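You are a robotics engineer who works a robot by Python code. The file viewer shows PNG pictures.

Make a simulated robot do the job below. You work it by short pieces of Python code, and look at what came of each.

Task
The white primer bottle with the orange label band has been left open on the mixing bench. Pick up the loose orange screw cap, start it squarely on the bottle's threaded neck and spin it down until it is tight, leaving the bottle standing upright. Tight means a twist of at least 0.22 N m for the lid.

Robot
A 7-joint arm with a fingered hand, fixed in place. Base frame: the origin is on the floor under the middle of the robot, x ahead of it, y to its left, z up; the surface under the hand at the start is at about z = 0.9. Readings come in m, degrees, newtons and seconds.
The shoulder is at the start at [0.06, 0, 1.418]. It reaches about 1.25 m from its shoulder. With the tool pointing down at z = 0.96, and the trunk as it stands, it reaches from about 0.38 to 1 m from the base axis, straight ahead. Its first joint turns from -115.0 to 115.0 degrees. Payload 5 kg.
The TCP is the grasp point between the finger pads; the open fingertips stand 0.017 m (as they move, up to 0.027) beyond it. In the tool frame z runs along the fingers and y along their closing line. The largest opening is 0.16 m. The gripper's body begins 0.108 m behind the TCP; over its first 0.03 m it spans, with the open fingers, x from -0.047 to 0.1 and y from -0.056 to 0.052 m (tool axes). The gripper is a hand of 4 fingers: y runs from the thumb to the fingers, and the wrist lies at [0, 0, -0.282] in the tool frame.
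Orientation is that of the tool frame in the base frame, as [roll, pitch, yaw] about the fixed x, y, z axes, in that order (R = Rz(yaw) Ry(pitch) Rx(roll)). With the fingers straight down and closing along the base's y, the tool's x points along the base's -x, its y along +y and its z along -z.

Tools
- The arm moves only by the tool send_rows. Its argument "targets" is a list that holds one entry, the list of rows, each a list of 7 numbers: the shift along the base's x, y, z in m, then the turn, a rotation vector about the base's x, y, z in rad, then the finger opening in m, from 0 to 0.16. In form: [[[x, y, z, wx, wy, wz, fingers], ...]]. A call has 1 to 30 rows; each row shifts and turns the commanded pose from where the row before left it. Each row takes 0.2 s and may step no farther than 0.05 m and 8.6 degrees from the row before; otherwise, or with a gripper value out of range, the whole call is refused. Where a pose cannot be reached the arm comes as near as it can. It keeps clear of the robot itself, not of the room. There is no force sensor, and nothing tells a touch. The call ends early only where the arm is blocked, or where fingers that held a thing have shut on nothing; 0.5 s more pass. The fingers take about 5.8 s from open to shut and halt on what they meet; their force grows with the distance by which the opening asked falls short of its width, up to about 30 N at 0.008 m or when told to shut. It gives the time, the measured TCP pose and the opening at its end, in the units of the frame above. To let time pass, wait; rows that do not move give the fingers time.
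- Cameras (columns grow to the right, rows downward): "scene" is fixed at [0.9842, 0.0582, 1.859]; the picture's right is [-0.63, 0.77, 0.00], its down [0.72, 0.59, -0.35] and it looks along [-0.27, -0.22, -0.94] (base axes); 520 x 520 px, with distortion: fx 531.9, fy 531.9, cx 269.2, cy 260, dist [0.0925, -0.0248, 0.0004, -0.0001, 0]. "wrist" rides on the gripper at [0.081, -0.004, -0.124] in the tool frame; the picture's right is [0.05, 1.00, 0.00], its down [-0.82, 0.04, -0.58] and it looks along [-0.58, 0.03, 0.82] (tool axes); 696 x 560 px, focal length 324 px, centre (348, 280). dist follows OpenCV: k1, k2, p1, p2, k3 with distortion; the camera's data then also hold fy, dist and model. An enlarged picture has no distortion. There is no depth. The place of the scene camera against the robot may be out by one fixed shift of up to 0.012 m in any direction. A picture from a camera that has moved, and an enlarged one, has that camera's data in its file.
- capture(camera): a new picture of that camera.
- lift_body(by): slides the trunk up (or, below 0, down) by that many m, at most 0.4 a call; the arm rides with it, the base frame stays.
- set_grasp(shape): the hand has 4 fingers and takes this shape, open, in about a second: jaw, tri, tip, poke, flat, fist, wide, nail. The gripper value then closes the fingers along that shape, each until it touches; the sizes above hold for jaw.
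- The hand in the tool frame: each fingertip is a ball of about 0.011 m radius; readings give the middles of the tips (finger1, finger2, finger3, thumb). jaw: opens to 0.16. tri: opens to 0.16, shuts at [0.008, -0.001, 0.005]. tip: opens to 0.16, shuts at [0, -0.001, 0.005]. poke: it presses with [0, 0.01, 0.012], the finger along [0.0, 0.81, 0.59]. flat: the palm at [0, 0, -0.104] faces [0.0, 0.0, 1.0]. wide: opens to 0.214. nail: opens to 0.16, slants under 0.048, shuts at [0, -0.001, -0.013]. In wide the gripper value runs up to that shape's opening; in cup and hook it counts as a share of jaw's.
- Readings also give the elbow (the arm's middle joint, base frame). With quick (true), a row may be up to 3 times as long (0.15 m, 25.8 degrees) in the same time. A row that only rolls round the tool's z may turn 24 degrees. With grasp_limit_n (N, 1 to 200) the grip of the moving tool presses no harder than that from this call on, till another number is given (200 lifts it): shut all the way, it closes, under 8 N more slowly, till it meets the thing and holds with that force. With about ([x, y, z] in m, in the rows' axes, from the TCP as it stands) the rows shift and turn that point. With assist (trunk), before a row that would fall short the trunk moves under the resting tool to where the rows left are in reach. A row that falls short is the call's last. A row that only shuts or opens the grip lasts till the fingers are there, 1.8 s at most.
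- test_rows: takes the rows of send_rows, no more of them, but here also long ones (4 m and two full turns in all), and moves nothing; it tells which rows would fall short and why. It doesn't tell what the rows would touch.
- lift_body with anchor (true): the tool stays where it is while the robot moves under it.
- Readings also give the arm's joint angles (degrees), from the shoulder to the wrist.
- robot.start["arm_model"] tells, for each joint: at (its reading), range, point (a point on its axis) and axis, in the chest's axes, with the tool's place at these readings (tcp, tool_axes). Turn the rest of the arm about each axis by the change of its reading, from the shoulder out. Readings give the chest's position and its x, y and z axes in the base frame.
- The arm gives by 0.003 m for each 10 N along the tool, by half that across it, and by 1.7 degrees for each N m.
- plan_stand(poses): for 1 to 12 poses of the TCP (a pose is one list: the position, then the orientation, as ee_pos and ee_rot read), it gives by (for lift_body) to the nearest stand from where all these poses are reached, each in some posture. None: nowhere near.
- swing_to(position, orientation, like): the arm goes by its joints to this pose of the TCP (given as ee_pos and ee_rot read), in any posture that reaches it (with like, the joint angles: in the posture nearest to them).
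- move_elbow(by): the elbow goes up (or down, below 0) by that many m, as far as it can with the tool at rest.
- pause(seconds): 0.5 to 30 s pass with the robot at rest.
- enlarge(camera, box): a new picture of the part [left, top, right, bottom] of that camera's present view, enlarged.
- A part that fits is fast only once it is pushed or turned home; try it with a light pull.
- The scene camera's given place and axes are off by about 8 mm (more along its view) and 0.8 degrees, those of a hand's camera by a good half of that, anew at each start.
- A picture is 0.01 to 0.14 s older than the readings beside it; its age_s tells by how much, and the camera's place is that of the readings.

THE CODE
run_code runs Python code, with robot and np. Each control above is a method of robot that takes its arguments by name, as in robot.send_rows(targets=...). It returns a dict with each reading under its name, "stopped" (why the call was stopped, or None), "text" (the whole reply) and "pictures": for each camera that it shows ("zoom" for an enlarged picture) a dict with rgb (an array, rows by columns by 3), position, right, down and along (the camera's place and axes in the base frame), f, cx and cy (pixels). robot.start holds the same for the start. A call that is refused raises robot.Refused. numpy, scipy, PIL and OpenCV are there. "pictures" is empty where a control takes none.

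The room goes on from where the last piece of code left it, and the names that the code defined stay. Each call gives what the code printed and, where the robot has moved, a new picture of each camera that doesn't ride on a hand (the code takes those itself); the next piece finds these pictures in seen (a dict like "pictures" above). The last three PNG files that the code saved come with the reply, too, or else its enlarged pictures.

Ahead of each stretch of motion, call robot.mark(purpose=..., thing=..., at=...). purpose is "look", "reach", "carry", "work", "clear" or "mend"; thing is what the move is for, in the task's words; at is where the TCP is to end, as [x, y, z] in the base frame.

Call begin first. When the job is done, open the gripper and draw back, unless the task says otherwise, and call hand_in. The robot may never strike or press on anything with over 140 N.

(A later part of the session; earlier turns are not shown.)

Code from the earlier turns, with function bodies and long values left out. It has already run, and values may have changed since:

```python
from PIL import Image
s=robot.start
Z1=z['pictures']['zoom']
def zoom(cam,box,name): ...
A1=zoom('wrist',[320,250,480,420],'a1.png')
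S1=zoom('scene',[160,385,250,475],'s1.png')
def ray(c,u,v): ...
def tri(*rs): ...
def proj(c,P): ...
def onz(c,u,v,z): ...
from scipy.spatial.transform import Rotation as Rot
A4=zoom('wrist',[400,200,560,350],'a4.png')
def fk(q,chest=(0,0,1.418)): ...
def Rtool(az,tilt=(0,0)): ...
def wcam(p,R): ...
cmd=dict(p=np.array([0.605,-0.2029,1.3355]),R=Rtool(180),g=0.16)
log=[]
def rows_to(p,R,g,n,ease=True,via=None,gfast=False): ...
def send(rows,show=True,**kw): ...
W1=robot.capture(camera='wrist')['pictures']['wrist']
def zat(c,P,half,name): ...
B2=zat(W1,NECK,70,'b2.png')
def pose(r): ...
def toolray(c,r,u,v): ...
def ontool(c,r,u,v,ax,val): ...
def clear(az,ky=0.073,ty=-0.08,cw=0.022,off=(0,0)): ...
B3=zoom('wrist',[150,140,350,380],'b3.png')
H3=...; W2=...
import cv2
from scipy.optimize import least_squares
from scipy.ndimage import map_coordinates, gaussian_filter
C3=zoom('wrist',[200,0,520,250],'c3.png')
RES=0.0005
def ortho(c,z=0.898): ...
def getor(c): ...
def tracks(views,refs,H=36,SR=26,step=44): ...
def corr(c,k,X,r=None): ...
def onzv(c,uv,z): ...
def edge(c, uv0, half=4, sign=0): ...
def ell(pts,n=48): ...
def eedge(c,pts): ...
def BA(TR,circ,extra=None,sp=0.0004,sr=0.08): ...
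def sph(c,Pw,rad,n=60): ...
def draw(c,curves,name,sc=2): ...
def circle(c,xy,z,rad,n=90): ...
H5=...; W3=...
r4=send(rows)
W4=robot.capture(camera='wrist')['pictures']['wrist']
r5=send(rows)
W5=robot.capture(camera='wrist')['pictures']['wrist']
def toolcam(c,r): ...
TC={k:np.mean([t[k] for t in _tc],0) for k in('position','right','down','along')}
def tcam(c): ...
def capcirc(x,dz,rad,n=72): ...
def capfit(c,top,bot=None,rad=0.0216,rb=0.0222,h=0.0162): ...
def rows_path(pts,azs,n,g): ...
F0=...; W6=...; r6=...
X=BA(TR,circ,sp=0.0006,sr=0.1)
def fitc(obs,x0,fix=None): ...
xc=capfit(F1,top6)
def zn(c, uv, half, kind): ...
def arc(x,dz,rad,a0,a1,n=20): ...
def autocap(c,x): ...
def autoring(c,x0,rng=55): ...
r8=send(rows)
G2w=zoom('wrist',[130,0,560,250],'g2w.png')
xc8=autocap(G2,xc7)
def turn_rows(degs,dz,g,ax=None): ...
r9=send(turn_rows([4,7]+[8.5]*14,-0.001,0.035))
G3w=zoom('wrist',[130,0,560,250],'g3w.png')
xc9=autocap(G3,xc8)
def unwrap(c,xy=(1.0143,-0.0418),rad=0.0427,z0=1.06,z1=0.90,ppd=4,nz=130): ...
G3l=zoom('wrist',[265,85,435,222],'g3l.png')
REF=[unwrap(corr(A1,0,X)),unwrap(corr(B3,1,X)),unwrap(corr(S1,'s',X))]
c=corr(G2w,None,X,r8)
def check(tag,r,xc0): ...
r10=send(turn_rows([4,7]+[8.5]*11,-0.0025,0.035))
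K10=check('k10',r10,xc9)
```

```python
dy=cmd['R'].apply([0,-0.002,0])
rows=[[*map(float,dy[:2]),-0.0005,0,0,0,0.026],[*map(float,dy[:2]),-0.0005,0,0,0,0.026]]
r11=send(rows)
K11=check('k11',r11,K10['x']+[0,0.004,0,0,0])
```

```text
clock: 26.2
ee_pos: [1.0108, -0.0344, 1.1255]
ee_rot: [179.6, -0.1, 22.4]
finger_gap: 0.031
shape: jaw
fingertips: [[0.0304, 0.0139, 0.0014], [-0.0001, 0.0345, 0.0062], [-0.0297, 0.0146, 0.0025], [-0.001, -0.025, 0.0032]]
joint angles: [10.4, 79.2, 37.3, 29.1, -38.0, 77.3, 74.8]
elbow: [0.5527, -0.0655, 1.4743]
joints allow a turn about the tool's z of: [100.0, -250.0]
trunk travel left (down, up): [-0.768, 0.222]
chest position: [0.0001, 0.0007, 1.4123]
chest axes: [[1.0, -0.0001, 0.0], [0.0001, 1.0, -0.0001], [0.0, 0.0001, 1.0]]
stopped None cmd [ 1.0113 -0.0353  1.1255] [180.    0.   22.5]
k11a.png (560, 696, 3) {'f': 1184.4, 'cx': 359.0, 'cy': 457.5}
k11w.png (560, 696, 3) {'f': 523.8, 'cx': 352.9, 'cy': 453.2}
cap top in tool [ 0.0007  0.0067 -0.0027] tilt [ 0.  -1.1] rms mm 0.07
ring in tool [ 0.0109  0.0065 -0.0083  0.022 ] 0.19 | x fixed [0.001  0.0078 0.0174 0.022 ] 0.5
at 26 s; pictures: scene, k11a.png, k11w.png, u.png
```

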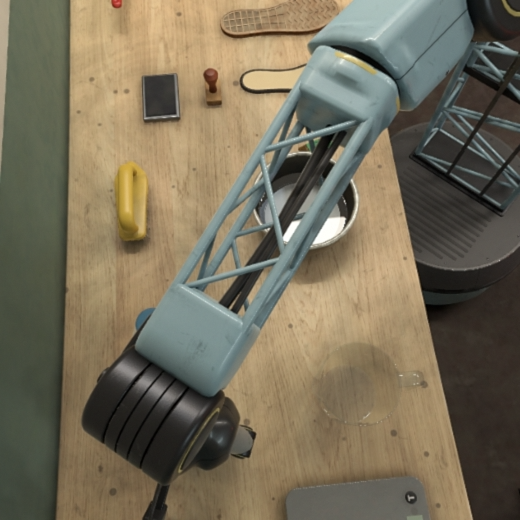

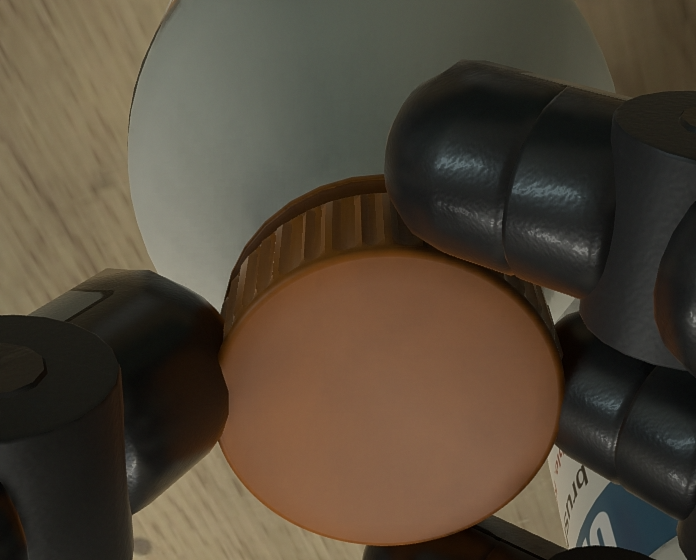

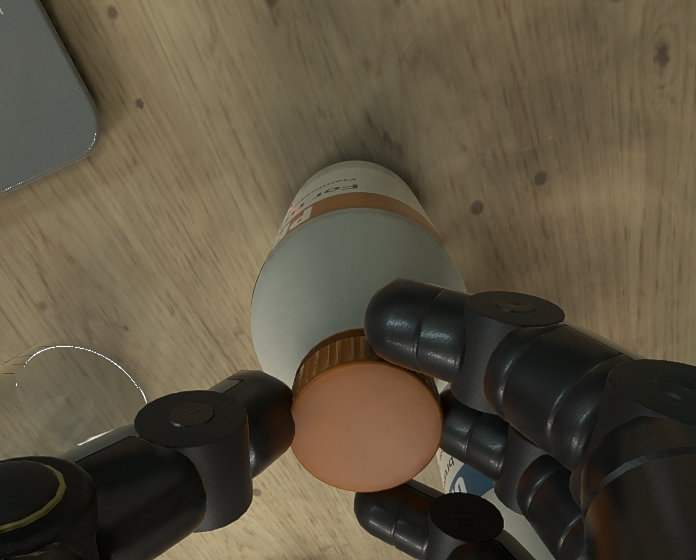

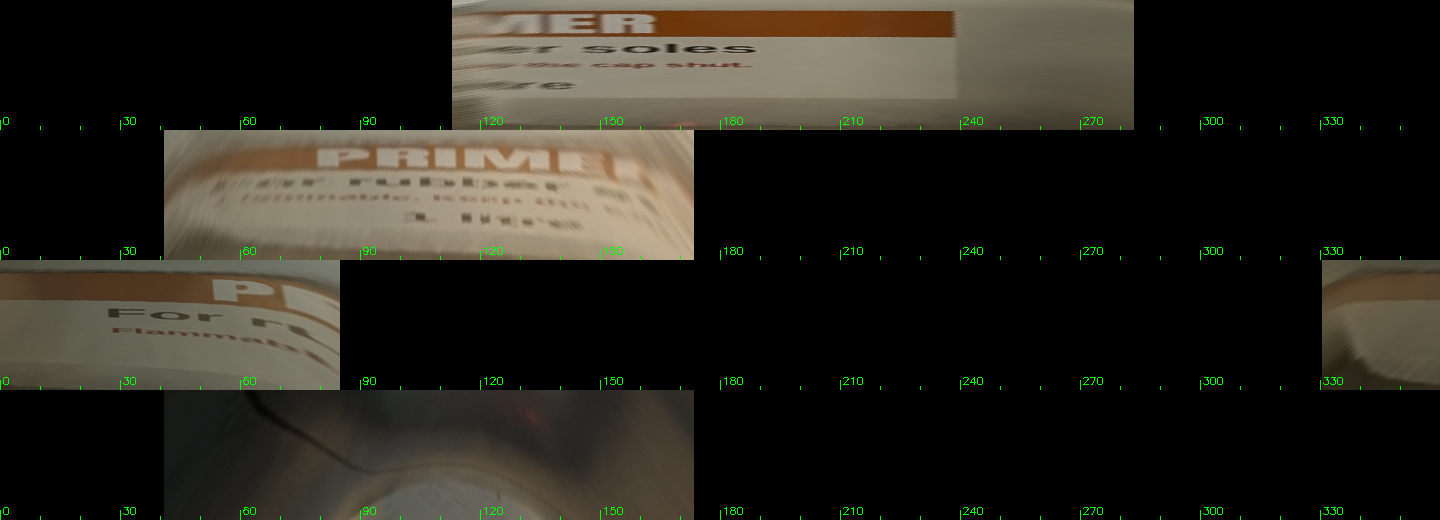

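```python
MX0,MY0,MN=0.72,-0.36,1300
def ortho2(c,z):
    gx,gy=np.meshgrid(MX0+RES*np.arange(MN),MY0+RES*np.arange(MN))
    P=np.c_[gx.ravel(),gy.ravel(),np.full(gx.size,z)]
    uv=proj(c,P);dep=(P-c['position'])@c['along'];uv[dep<0.02]=-100
    uv=uv.reshape(MN,MN,2).astype(np.float32)
    im=cv2.remap(c['rgb'],uv[...,0],uv[...,1],cv2.INTER_CUBIC)
    h,w=c['rgb'].shape[:2];m=(uv[...,0]>1)&(uv[...,0]<w-2)&(uv[...,1]>1)&(uv[...,1]<h-2)
    f=im.astype(np.float32)+1
    wood=(f[...,0]/f[...,2]>1.3)&(f[...,0]/f[...,2]<2.0)&(f[...,0]>50)
    wood=cv2.morphologyEx(wood.astype(np.uint8),cv2.MORPH_CLOSE,np.ones((31,31),np.uint8))>0
    g=np.log(f.mean(2));g=gaussian_filter(g,1.5)-gaussian_filter(g,8)
    return g.astype(np.float32),m&wood
ZT=X['z']
sc0=dict(s['pictures']['scene']);Km=np.array([[sc0['f'],0,sc0['cx']],[0,sc0['f'],sc0['cy']],[0,0,1]]);sc0['rgb']=cv2.undistort(sc0['rgb'],Km,sc0['dist'])
MAPS=[ortho2(corr(c,k,X),ZT) for c,k in((F0,6),(C3,2),(B3,1),(B2,1),(W2,2),(W6,6),(Z1,'s'),(H3,'s'),(A1,0),(A4,0),(W1,1),(sc0,'s'))]
def locate(cs,r,cm):
    H,SR=36,14;obs=[]
    for c in cs:
        cc=corr(c,None,X,r);g,m=ortho2(cc,ZT);P=[];UV=[]
        for iy in range(H+SR,MN-H-SR,30):
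            for ix in range(H+SR,MN-H-SR,30):
                if not m[iy-H-5:iy+H+5,ix-H-5:ix+H+5].all():continue
                for G,M in MAPS:
                    if M[iy-H-8:iy+H+8,ix-H-8:ix+H+8].all():
                        sc=cv2.matchTemplate(G[iy-H-SR:iy+H+SR+1,ix-H-SR:ix+H+SR+1],g[iy-H:iy+H+1,ix-H:ix+H+1],cv2.TM_CCOEFF_NORMED)
                        j,i=np.unravel_index(sc.argmax(),sc.shape)
                        if sc[j,i]<0.6 or min(i,j)<1 or max(i,j)>=2*SR: continue
                        q=sc[j-1:j+2,i-1:i+2].astype(float);gr=np.array([q[1,2]-q[1,0],q[2,1]-q[0,1]])/2;xy=(q[2,2]+q[0,0]-q[0,2]-q[2,0])/4
                        dd=-np.linalg.solve([[q[1,2]+q[1,0]-2*q[1,1],xy],[xy,q[2,1]+q[0,1]-2*q[1,1]]],gr)
                        if abs(dd).max()>1.5: continue
                        P.append([MX0+RES*(ix+i+dd[0]-SR),MY0+RES*(iy+j+dd[1]-SR),ZT]);UV.append(proj(cc,[MX0+RES*ix,MY0+RES*iy,ZT])[0]);break
        if P:obs.append((c,np.array(P),np.array(UV)))
    def f(e):
        XX={**X,'t':e};d=np.concatenate([(onzv(corr(c,'t',XX,r),UV,ZT)-P)[:,:2].ravel() for c,P,UV in obs])/0.0004
        return np.r_[np.sign(d)*np.sqrt(np.log1p(d*d)),e[:3]/0.0008,e[3:]/np.radians(0.12)]
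    o=least_squares(f,np.zeros(6),x_scale=0.001);XX={**X,'t':o.x}
    cc=corr(cs[0],'t',XX,r)
    Rw=Rot.align_vectors([cc[a] for a in('right','down','along')],[TC[a] for a in('right','down','along')])[0];pw=cc['position']-Rw.apply(TC['position'])
    p,R=pose(r)
    print('n',sum(len(P) for c,P,U in obs),'tcp',pw.round(4),'vis-cmd mm',((pw-cm['p'])*1000).round(1),'deg',np.degrees((Rw*cm['R'].inv()).as_rotvec()).round(2),'| read-cmd',((p-cm['p'])*1000).round(1),np.degrees((R*cm['R'].inv()).as_rotvec()).round(2))
    return XX,pw,Rw
def cmdof(r): return next(c for c,q in log if q is r)
for c,r,x in((F0,r6,xc),(G2w,r8,xc8),(G3w,r9,xc9),(K10['w'],r10,K10['x']),(K11['w'],r11,K11['x'])):
    XX,pw,Rw=locate([c],r,cmdof(r));print('   cap top',(pw+Rw.apply(x[:3])).round(4))
    cc=corr(c,'t',XX,r)
    if r is r6 or r is r10 or r is r11: draw(cc,[circle(cc,(1.0143,-0.0418),z,rad) for z,rad in((0.905,0.0425),(1.055,0.0425),(1.1057,0.022))],'o%d.png'%int(r['clock']))
```

```text
n 169 tcp [ 1.0155 -0.0417  1.1502] vis-cmd mm [-1.1 -0.1 -1.8] deg [-0.15  0.25 -0.02] | read-cmd [-0.7  0.7 -1.3] [-0.17  0.14  0.1 ]
   cap top [ 1.0132 -0.0423  1.1478]
n 148 tcp [ 1.0171 -0.0424  1.1298] vis-cmd mm [-0.3 -1.  -0.2] deg [-0.24  0.15 -0.06] | read-cmd [-0.6 -0.6  0.5] [-0.17  0.14 -0.  ]
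   cap top [ 1.0142 -0.0432  1.1302]
n 109 tcp [ 1.011  -0.0456  1.1278] vis-cmd mm [-1.6 -2.  -1.2] deg [-0.16 -0.06 -0.37] | read-cmd [-0.3 -0.3 -0.2] [ 0.14 -0.02 -0.2 ]
   cap top [ 1.0121 -0.0434  1.1288]
n 149 tcp [ 1.0116 -0.0389  1.1259] vis-cmd mm [-1.2  0.1 -0.6] deg [-0.16 -0.11 -0.2 ] | read-cmd [0.6 1.9 1.1] [-0.15 -0.17 -0.2 ]
   cap top [ 1.0137 -0.0404  1.1287]
n 148 tcp [ 1.01   -0.036   1.1251] vis-cmd mm [-1.2 -0.8 -0.4] deg [-0.5  -0.28 -0.21] | read-cmd [-0.5  0.9  0. ] [-0.33 -0.25 -0.1 ]
   cap top [ 1.0132 -0.0419  1.1279]
at 26 s; pictures: o16.png, o25.png, o26.png
```

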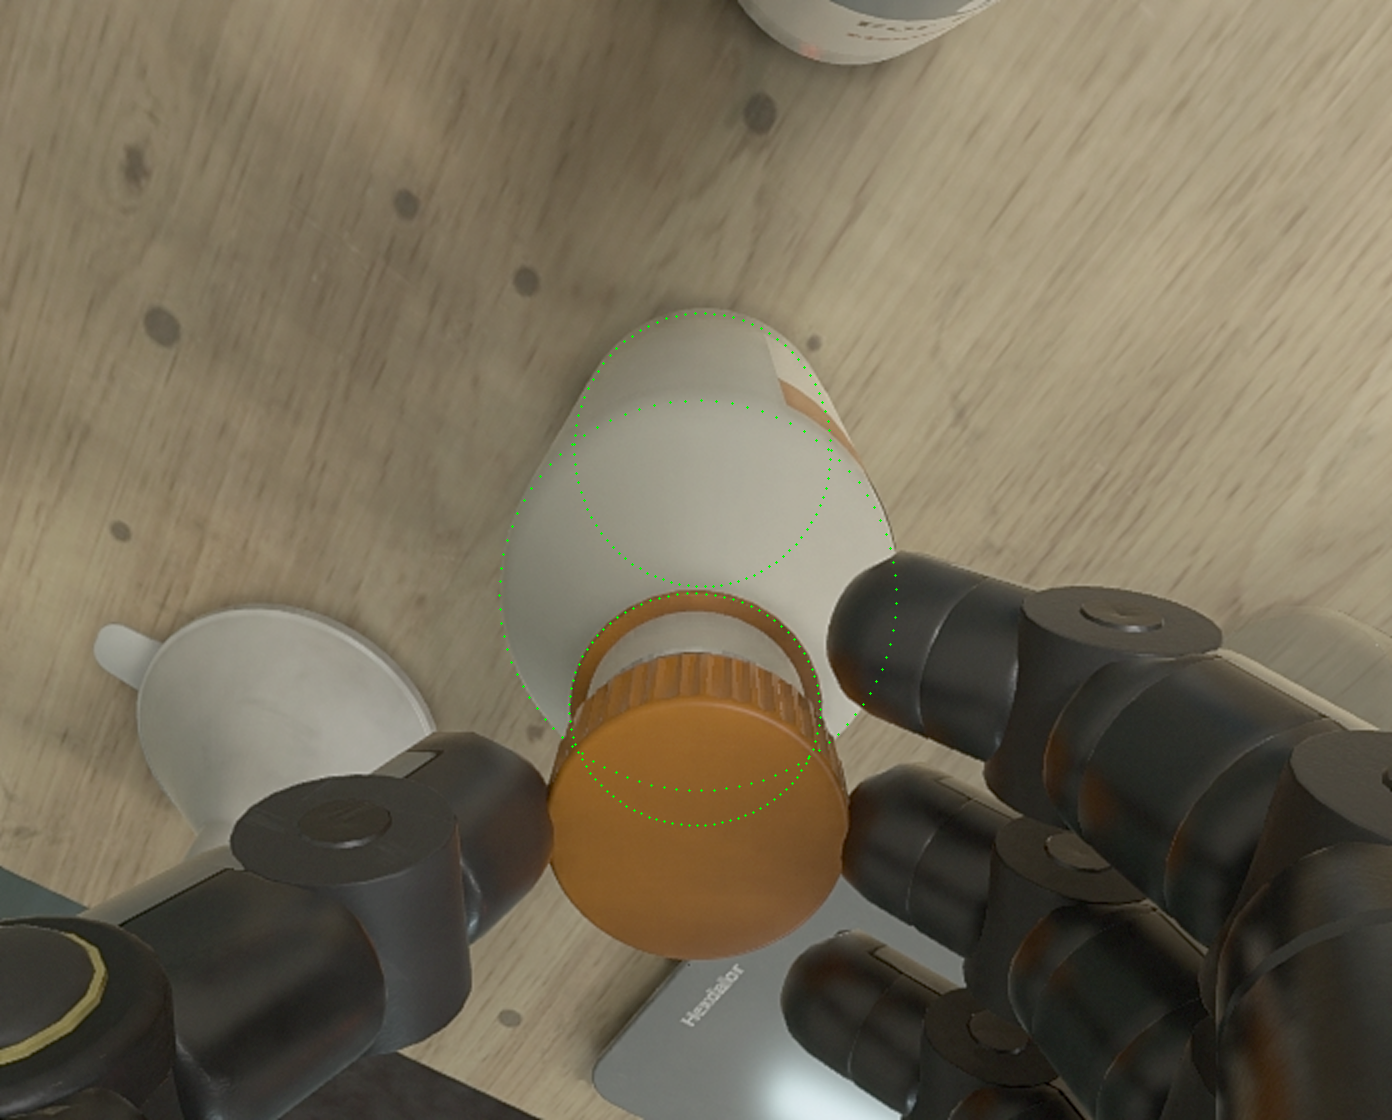

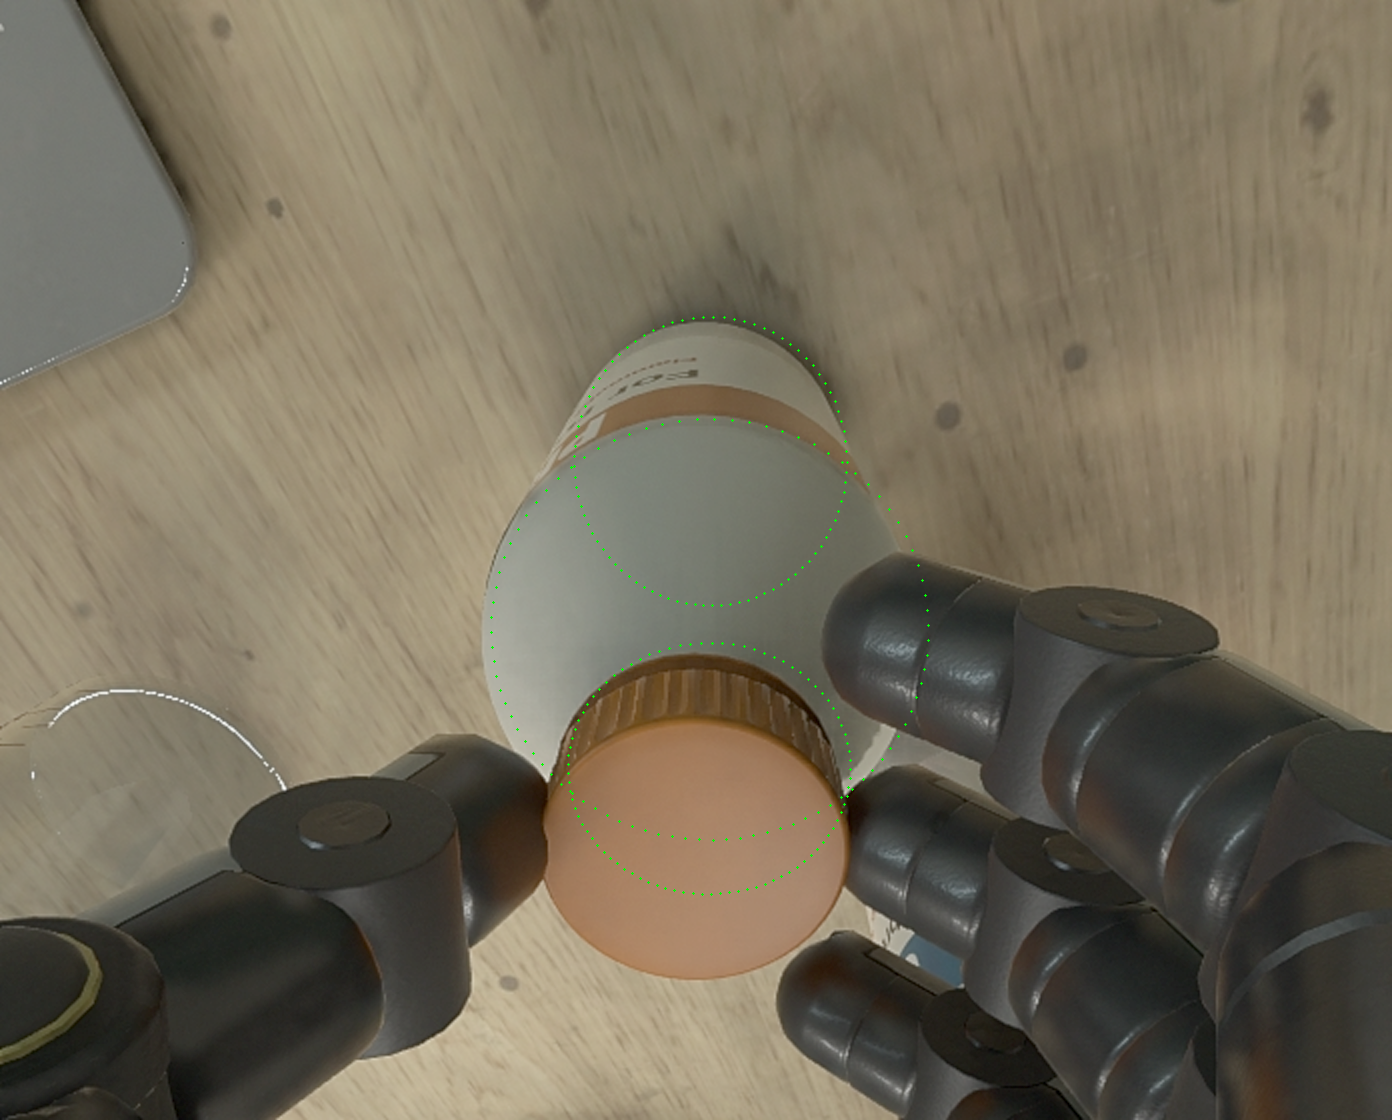

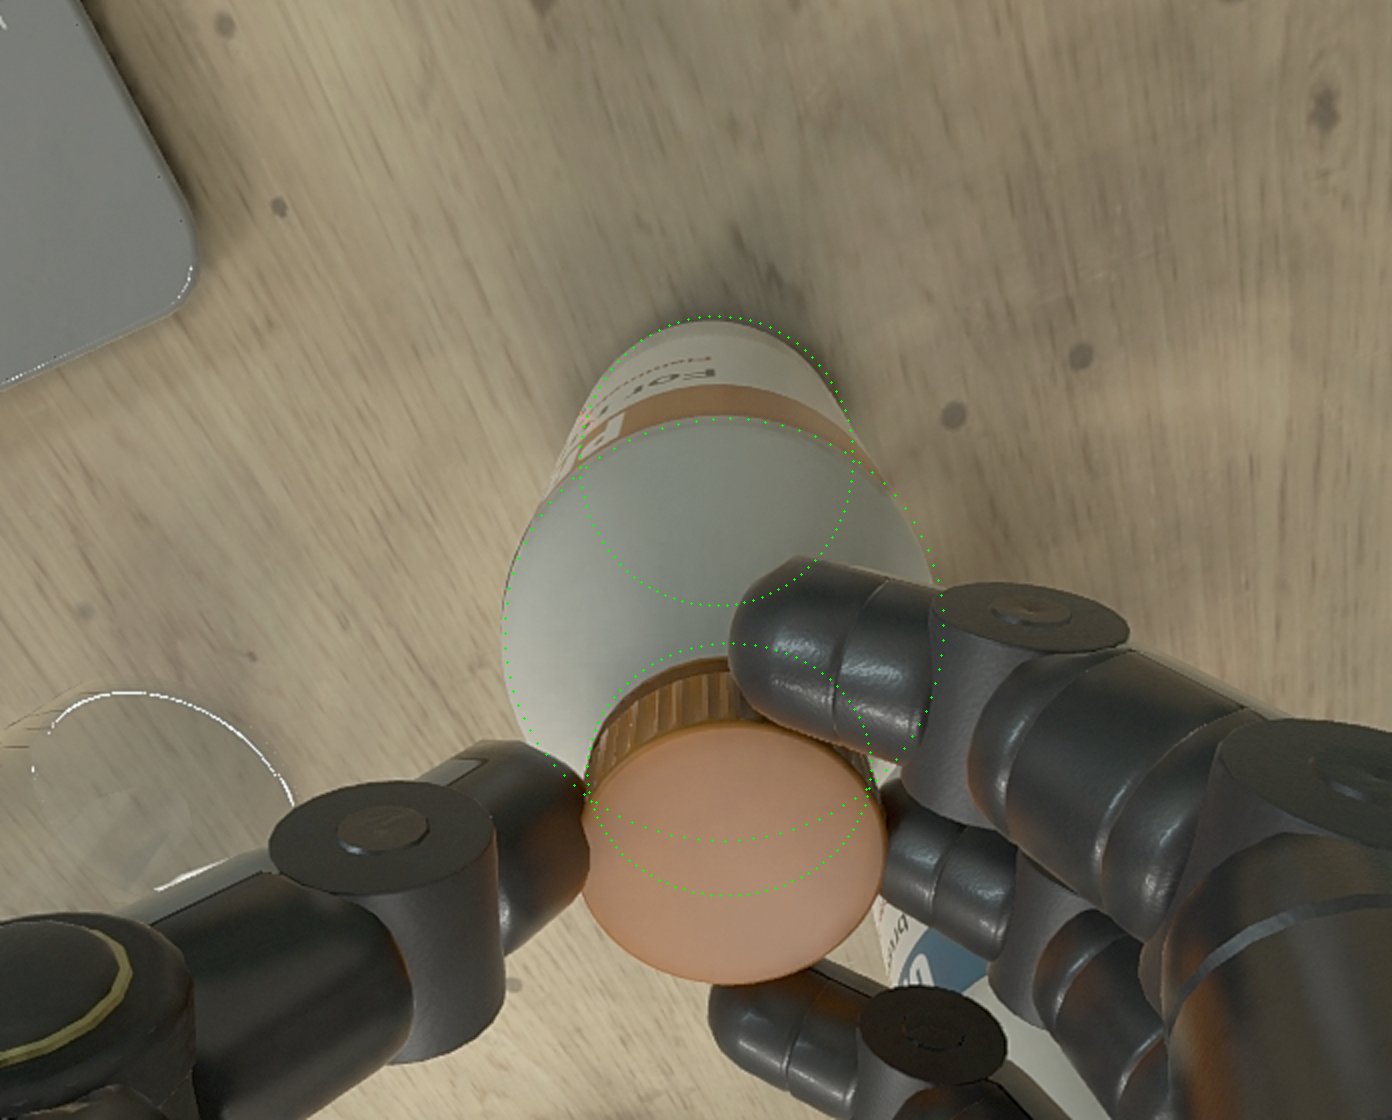

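```python
AX=np.array([1.0142,-0.0413,0])
def check(tag,r,xc0):
    a=zoom('wrist',[250,155,440,308],tag+'a.png');w=zoom('wrist',[130,0,560,250],tag+'w.png');l=robot.enlarge(camera='wrist',box=[265,85,435,222])['pictures']['zoom']
    sc=robot.enlarge(camera='scene',box=[160,385,250,475])['pictures']['zoom']
    x=autocap(a,xc0)
    XX,pw,Rw=locate([w],r,cmdof(r));ct=pw+Rw.apply(x[:3]);print('cap top',ct.round(4))
    xy=(ct[:2]+[1.013,-0.042])/2
    Image.fromarray(np.vstack([REF[0],REF[2],unwrap(corr(l,'t',XX,r),xy=xy),unwrap(corr(sc,'s',X),xy=xy)])).save('u.png')
    return dict(a=a,w=w,l=l,sc=sc,x=x,r=r,XX=XX,ct=ct)
rows=turn_rows([3,6]+[8.5]*9+[5],-0.001,0.0)
rows[0][2]-=0.0015;rows[1][2]-=0.0015
r12=send(rows)
K12=check('k12',r12,K11['x'])
```

```text
clock: 29.3
ee_pos: [1.0179, -0.0392, 1.1242]
ee_rot: [179.8, 0.0, -68.1]
finger_gap: 0.0289
shape: jaw
fingertips: [[0.0288, 0.0113, 0.0023], [-0.0001, 0.0345, 0.0062], [-0.0305, 0.0132, 0.0019], [0.0003, -0.0232, 0.0021]]
joint angles: [6.1, 82.7, 26.2, 17.9, -26.4, 81.5, 160.0]
elbow: [0.5581, -0.0343, 1.4372]
joints allow a turn about the tool's z of: [10.0, -330.0]
trunk travel left (down, up): [-0.768, 0.222]
chest position: [-0.0004, 0.0008, 1.4123]
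chest axes: [[1.0, 0.0, 0.0004], [0.0, 1.0, -0.0001], [-0.0004, 0.0001, 1.0]]
stopped None cmd [ 1.0202 -0.0384  1.1215] [180.   0. -68.]
k12a.png (560, 696, 3) {'f': 1184.4, 'cx': 359.0, 'cy': 457.5}
k12w.png (560, 696, 3) {'f': 523.8, 'cx': 352.9, 'cy': 453.2}
cap top in tool [ 0.0004  0.0067 -0.003 ] tilt [-1.2 -0.4] rms mm 0.07
n 91 tcp [ 1.0182 -0.0391  1.1234] vis-cmd mm [-2.1 -0.6  1.9] deg [-0.3   0.33 -0.23] | read-cmd [-2.3 -0.8  2.7] [-0.07  0.19 -0.1 ]
cap top [ 1.0121 -0.0419  1.1265]
at 29 s; pictures: scene, k12a.png, k12w.png, u.png
```

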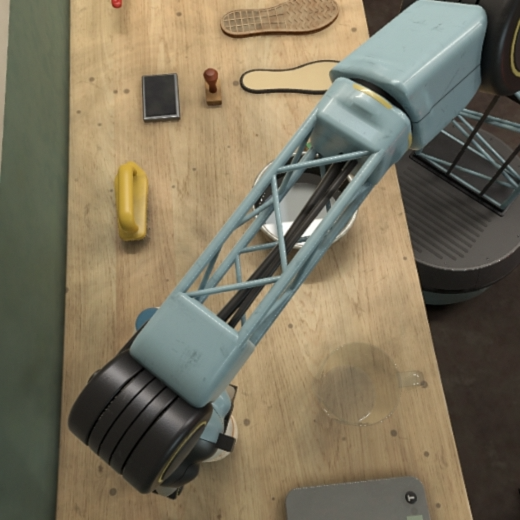

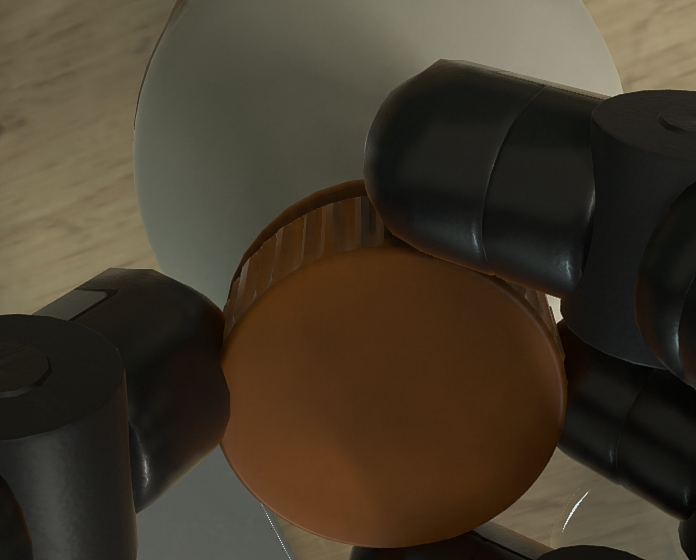

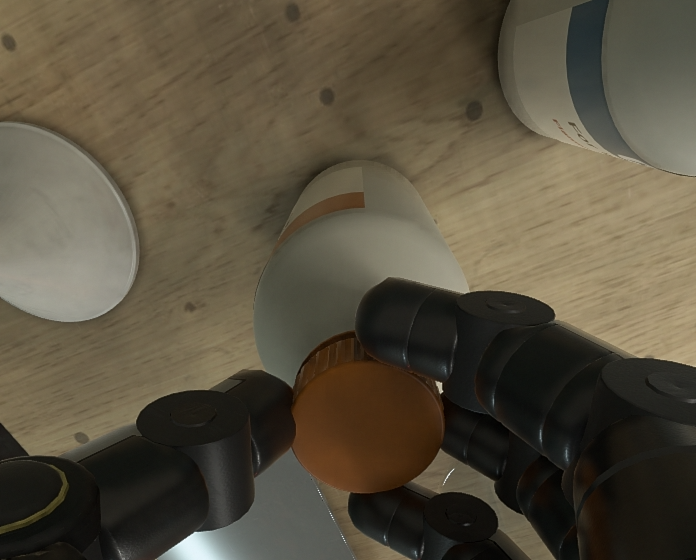

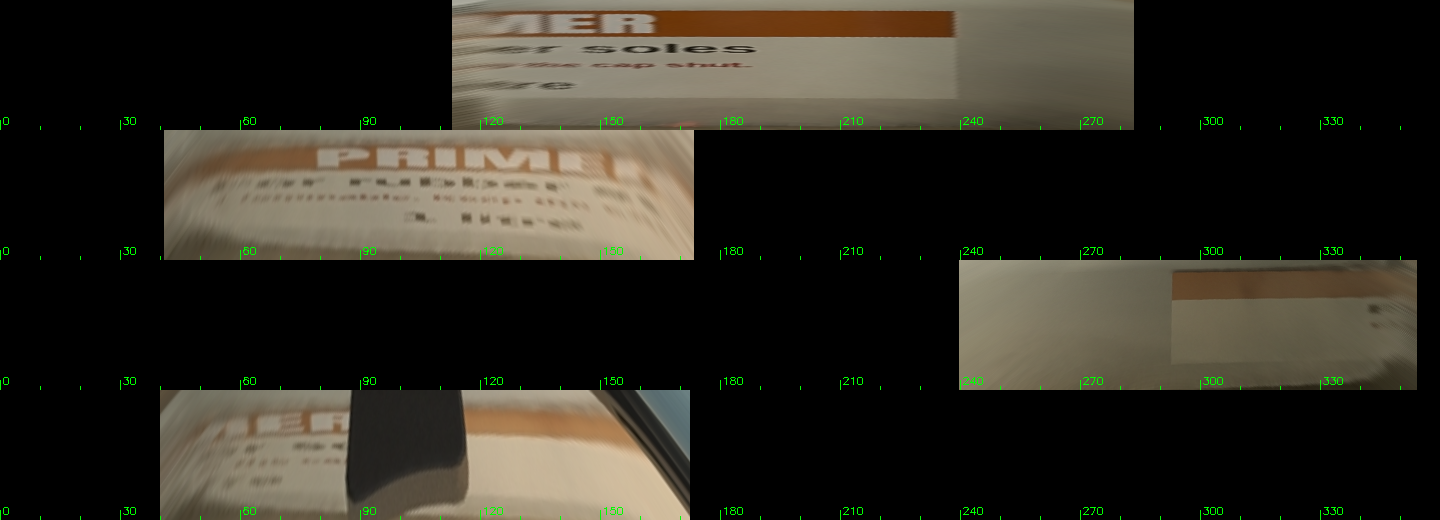

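```python
robot.mark(purpose='work',thing='orange screw cap',at=[1.0202,-0.0384,1.136])
rows=[[0,0,dz,0,0,0,0.0] for dz in(0.003,0.004,0.004,0.0035)]
r13=send(rows)
K13=check('k13',r13,K12['x'])
```

```text
clock: 30.3
ee_pos: [1.0201, -0.0382, 1.1322]
ee_rot: [-180.0, 0.1, -68.2]
finger_gap: 0.0279
shape: jaw
fingertips: [[0.0288, 0.0113, 0.0023], [-0.0004, 0.0357, 0.0069], [-0.0302, 0.0134, 0.003], [0.0003, -0.0232, 0.0021]]
joint angles: [6.4, 81.7, 26.2, 19.1, -26.2, 81.1, 160.1]
elbow: [0.5558, -0.0373, 1.4457]
joints allow a turn about the tool's z of: [10.0, -330.0]
trunk travel left (down, up): [-0.768, 0.222]
chest position: [0.0009, -0.0001, 1.4133]
chest axes: [[1.0, 0.0001, -0.0005], [-0.0001, 1.0, 0.0], [0.0005, 0.0, 1.0]]
stopped None cmd [ 1.0202 -0.0384  1.136 ] [180.   0. -68.]
k13a.png (560, 696, 3) {'f': 1184.4, 'cx': 359.0, 'cy': 457.5}
k13w.png (560, 696, 3) {'f': 523.8, 'cx': 352.9, 'cy': 453.2}
cap top in tool [ 0.0002  0.0072 -0.0013] tilt [ 1. -0.] rms mm 0.1
n 97 tcp [ 1.0203 -0.0393  1.1312] vis-cmd mm [ 0.1 -0.8 -4.8] deg [-0.    0.08 -0.18] | read-cmd [-0.1  0.2 -3.8] [ 0.09  0.04 -0.2 ]
cap top [ 1.0137 -0.0421  1.1325]
at 30 s; pictures: scene, k13a.png, k13w.png, u.png
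```

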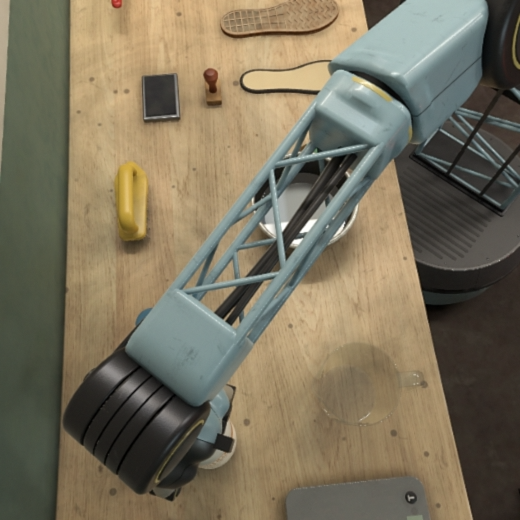

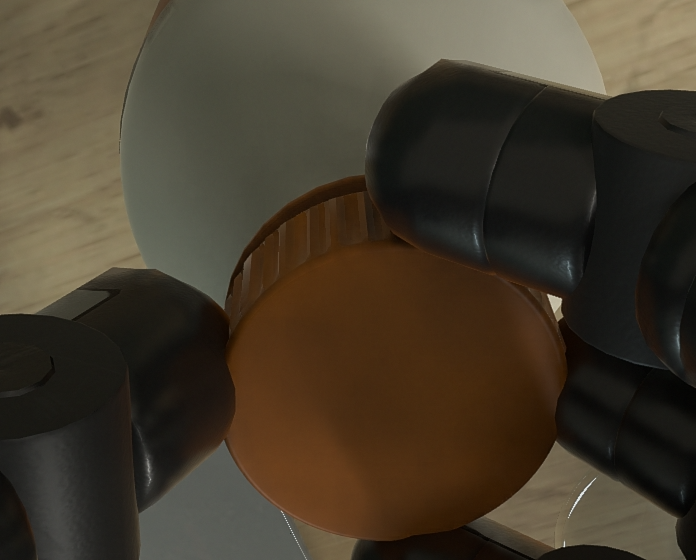

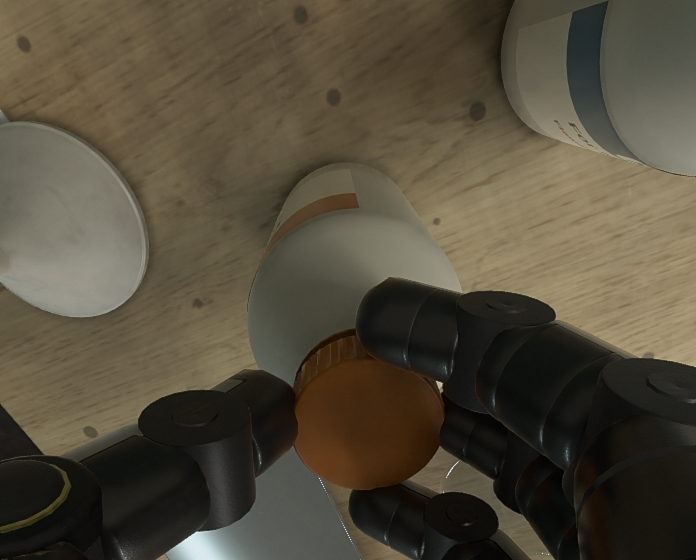

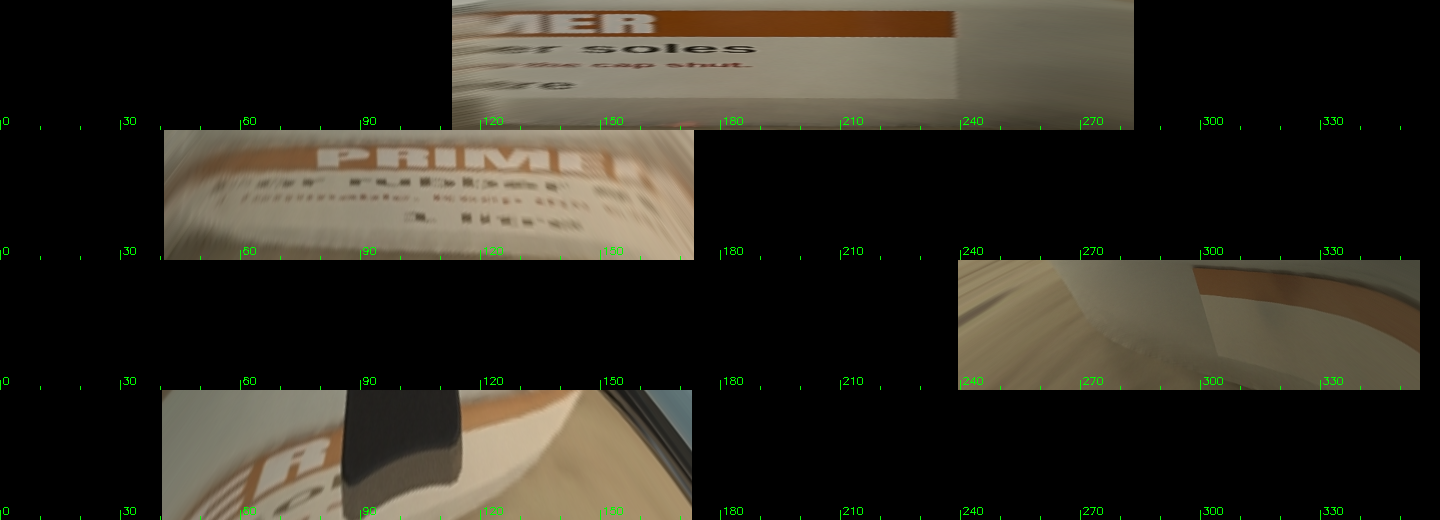

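```python
def botfit(c,x,guess):
    # base outline in the tool frame, 0.2215 below the cap top
    b=np.array(guess,float);tc=tcam(c)
    for half in(14,8,4,3):
        uv=edge(c,proj(tc,arc([b[0],b[1],x[2]+0.2215,0,0],0,0.0425,-50,50,50)),half)
        o=least_squares(lambda q:(np.linalg.norm(onzv(tc,uv,x[2]+0.2215)[:,:2]-q,axis=1)-0.0425)*1000,b,x_scale=0.001,loss='cauchy',f_scale=0.4);b=o.x
    print('base in tool',b.round(4),'minus cap',(b-x[:2]).round(4),np.median(abs(o.fun)).round(2));return np.r_[b,x[2]+0.2215]
b12=botfit(K12['l'],K12['x'],[0,0.0067]);b13=botfit(K13['l'],K13['x'],[-0.002,-0.003])
draw(K13['l'],[proj(tcam(K13['l']),arc([*b13,0,0],0,0.0425,-180,180,120))],'o1.png',1)
draw(K12['l'],[proj(tcam(K12['l']),arc([*b12,0,0],0,0.0425,-180,180,120))],'o2.png',1)
```

```text
base in tool [0.0009 0.0057] minus cap [ 0.0005 -0.0009] 0.11
base in tool [-0.0009 -0.0022] minus cap [-0.0011 -0.0093] 0.09
at 30 s; pictures: o1.png, o2.png
```

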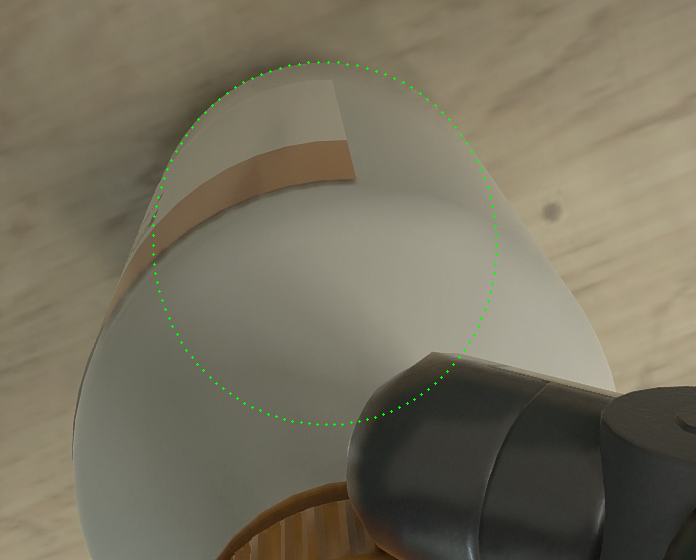

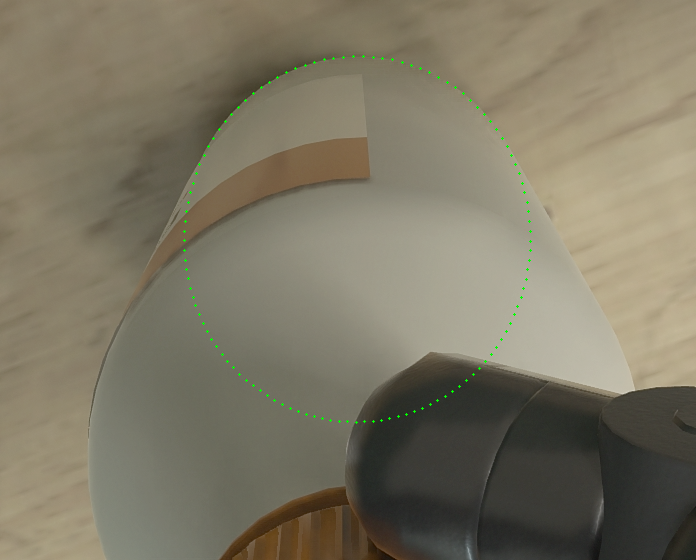

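```python
rows=turn_rows([-4,-7]+[-8.5]*13+[-4],0.0,0.0)
Rn=Rot.from_rotvec([0,0,np.radians(125.5)])*cmd['R'];sh=Rn.apply([-0.001,-0.0085,0])
rows+=[[0,0,-0.003,0,0,0,0.0],[0,0,-0.003,0,0,0,0.0]]+[[float(sh[0]/3),float(sh[1]/3),-0.0028,0,0,0,0.0]]*3
end=cmd['p']+np.array(rows)[:,:3].sum(0)
robot.mark(purpose='work',thing='primer bottle',at=[float(v) for v in end])
r14=send(rows)
K14=check('k14',r14,K12['x'])
b14=botfit(K14['l'],K14['x'],[0,0.006])
```

```text
clock: 34.9
ee_pos: [1.0012, -0.0363, 1.1259]
ee_rot: [179.6, -0.2, 57.4]
finger_gap: 0.0245
shape: jaw
fingertips: [[0.0306, 0.0118, 0.0031], [-0.0004, 0.0357, 0.0069], [-0.0302, 0.0134, 0.003], [-0.0003, -0.0243, 0.0038]]
joint angles: [13.1, 76.7, 39.7, 36.0, -40.3, 74.8, 42.5]
elbow: [0.5483, -0.0871, 1.4964]
joints allow a turn about the tool's z of: [140.0, -220.0]
trunk travel left (down, up): [-0.768, 0.222]
chest position: [0.0003, 0.0012, 1.4097]
chest axes: [[1.0, -0.0001, 0.0001], [0.0001, 1.0, 0.0], [-0.0001, 0.0, 1.0]]
stopped None cmd [ 1.0006 -0.0343  1.1216] [180.    0.   57.5]
k14a.png (560, 696, 3) {'f': 1184.4, 'cx': 359.0, 'cy': 457.5}
k14w.png (560, 696, 3) {'f': 523.8, 'cx': 352.9, 'cy': 453.2}
cap top in tool [-0.0003  0.0066 -0.0011] tilt [-0.8  0.4] rms mm 0.1
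n 154 tcp [ 0.9998 -0.0374  1.1252] vis-cmd mm [-0.9 -3.1  3.6] deg [-0.34 -0.39 -0.26] | read-cmd [ 0.6 -2.   4.3] [-0.05 -0.44 -0.1 ]
cap top [ 1.0052 -0.0413  1.1263]
base in tool [0.0005 0.0043] minus cap [ 0.0007 -0.0024] 0.09
at 35 s; pictures: scene, k14a.png, k14w.png, u.png
```

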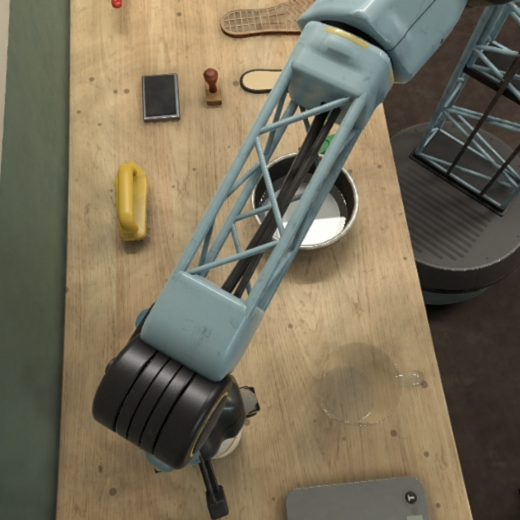

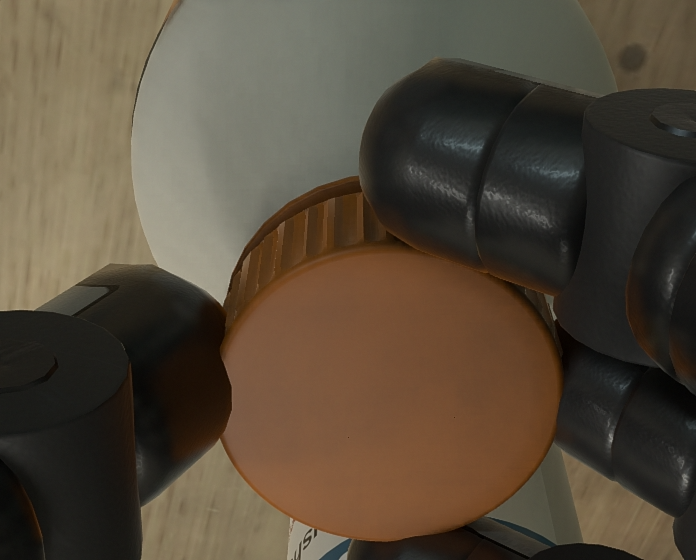

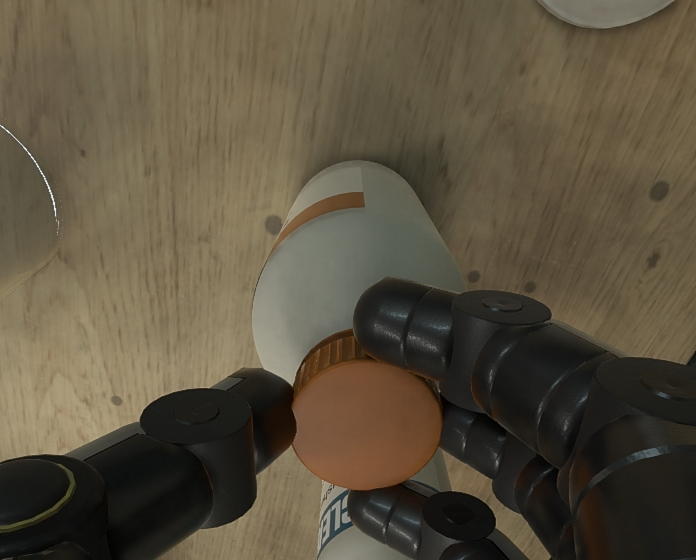

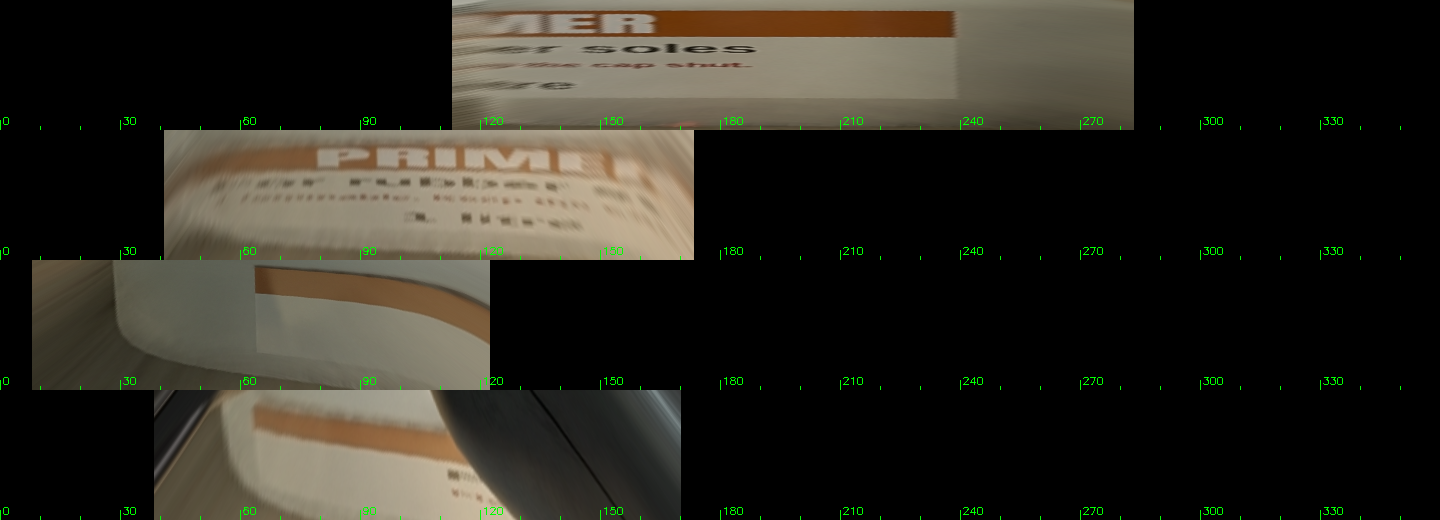

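```python
AX=np.r_[(cmd['p']+cmd['R'].apply([0,0.0066,0]))[:2],0]
rows=[[0,0,-0.002,0,0,0,0.0]]+turn_rows([4,7,8,8,8,5],-0.0005,0.0);rows[1][2]-=0.001
end=cmd['p']+np.array(rows)[:,:3].sum(0)
robot.mark(purpose='work',thing='orange screw cap',at=[float(v) for v in end])
r15=send(rows)
K15=check('k15',r15,K14['x'])
b15=botfit(K15['l'],K15['x'],[0,0.006])
def unw_tool(c,x,b,rad,d0,d1,nz,ppd=10,a0=-70,a1=60):
    a=np.radians(np.arange(a0,a1,1/ppd));ax=(b-x[:3])/np.linalg.norm(b-x[:3]);Q=Rot.align_vectors([ax],[[0,0,1]])[0]
    A,D=np.meshgrid(a,np.linspace(d0,d1,nz));P=x[:3]+Q.apply(np.c_[rad*np.cos(A).ravel(),rad*np.sin(A).ravel(),D.ravel()])
    uv=proj(tcam(c),P).reshape(nz,-1,2).astype(np.float32);im=cv2.remap(c['rgb'],uv[...,0],uv[...,1],cv2.INTER_CUBIC)
    im=np.clip(im*(200/np.percentile(im,98)),0,255).astype(np.uint8)
    for d in range(0,a1-a0,10): im[-6:,d*ppd]=(0,255,0)
    return im
def labelang(K,b):
    im=unw_tool(K['l'],K['x'],b,0.043,0.085,0.10,20).astype(float)[:12].mean(0);o=gaussian_filter((im[:,0]-im[:,2])/(im[:,0]+im[:,2]+1),2)
    return -70+(350+np.argmin(np.gradient(o)[350:1100]))/10
Ks=[(K12,b12),(K13,b13),(K14,b14),(K15,b15)]
print('label edge in tool frame',[labelang(K,b) for K,b in Ks])
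Image.fromarray(np.vstack([unw_tool(K['a'],K['x'],b,0.022,0.0,0.022,70) for K,b in Ks]+[unw_tool(K['l'],K['x'],b,0.043,0.07,0.15,50) for K,b in Ks])).save('u.png')
```

```text
clock: 36.7
ee_pos: [1.006, -0.0332, 1.126]
ee_rot: [179.4, -0.2, 17.5]
finger_gap: 0.0251
shape: jaw
fingertips: [[0.0304, 0.012, 0.0025], [-0.0004, 0.0357, 0.0069], [-0.0302, 0.0134, 0.003], [-0.0003, -0.0243, 0.0038]]
joint angles: [10.6, 76.7, 33.5, 33.4, -34.3, 74.9, 80.2]
elbow: [0.5514, -0.0687, 1.4895]
joints allow a turn about the tool's z of: [100.0, -260.0]
trunk travel left (down, up): [-0.768, 0.222]
chest position: [-0.0, 0.0012, 1.4097]
chest axes: [[1.0, -0.0001, 0.0004], [0.0001, 1.0, 0.0], [-0.0004, 0.0, 1.0]]
stopped None cmd [ 1.0042 -0.0316  1.1181] [180.    0.   17.5]
k15a.png (560, 696, 3) {'f': 1184.4, 'cx': 359.0, 'cy': 457.5}
k15w.png (560, 696, 3) {'f': 523.8, 'cx': 352.9, 'cy': 453.2}
cap top in tool [-0.0004  0.0066 -0.0015] tilt [-0.8  0.5] rms mm 0.1
n 142 tcp [ 1.0035 -0.0343  1.1245] vis-cmd mm [-0.8 -2.7  6.4] deg [-0.61 -0.29  0.05] | read-cmd [ 1.8 -1.6  7.9] [-0.51 -0.37 -0.  ]
cap top [ 1.0051 -0.0407  1.1261]
base in tool [0.0001 0.005 ] minus cap [ 0.0004 -0.0016] 0.09
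label edge in tool frame [np.float64(-2.200000000000003), np.float64(-1.4000000000000057), np.float64(-1.2000000000000028), np.float64(-2.200000000000003)]
at 37 s; pictures: scene, k15a.png, k15w.png, u.png
```

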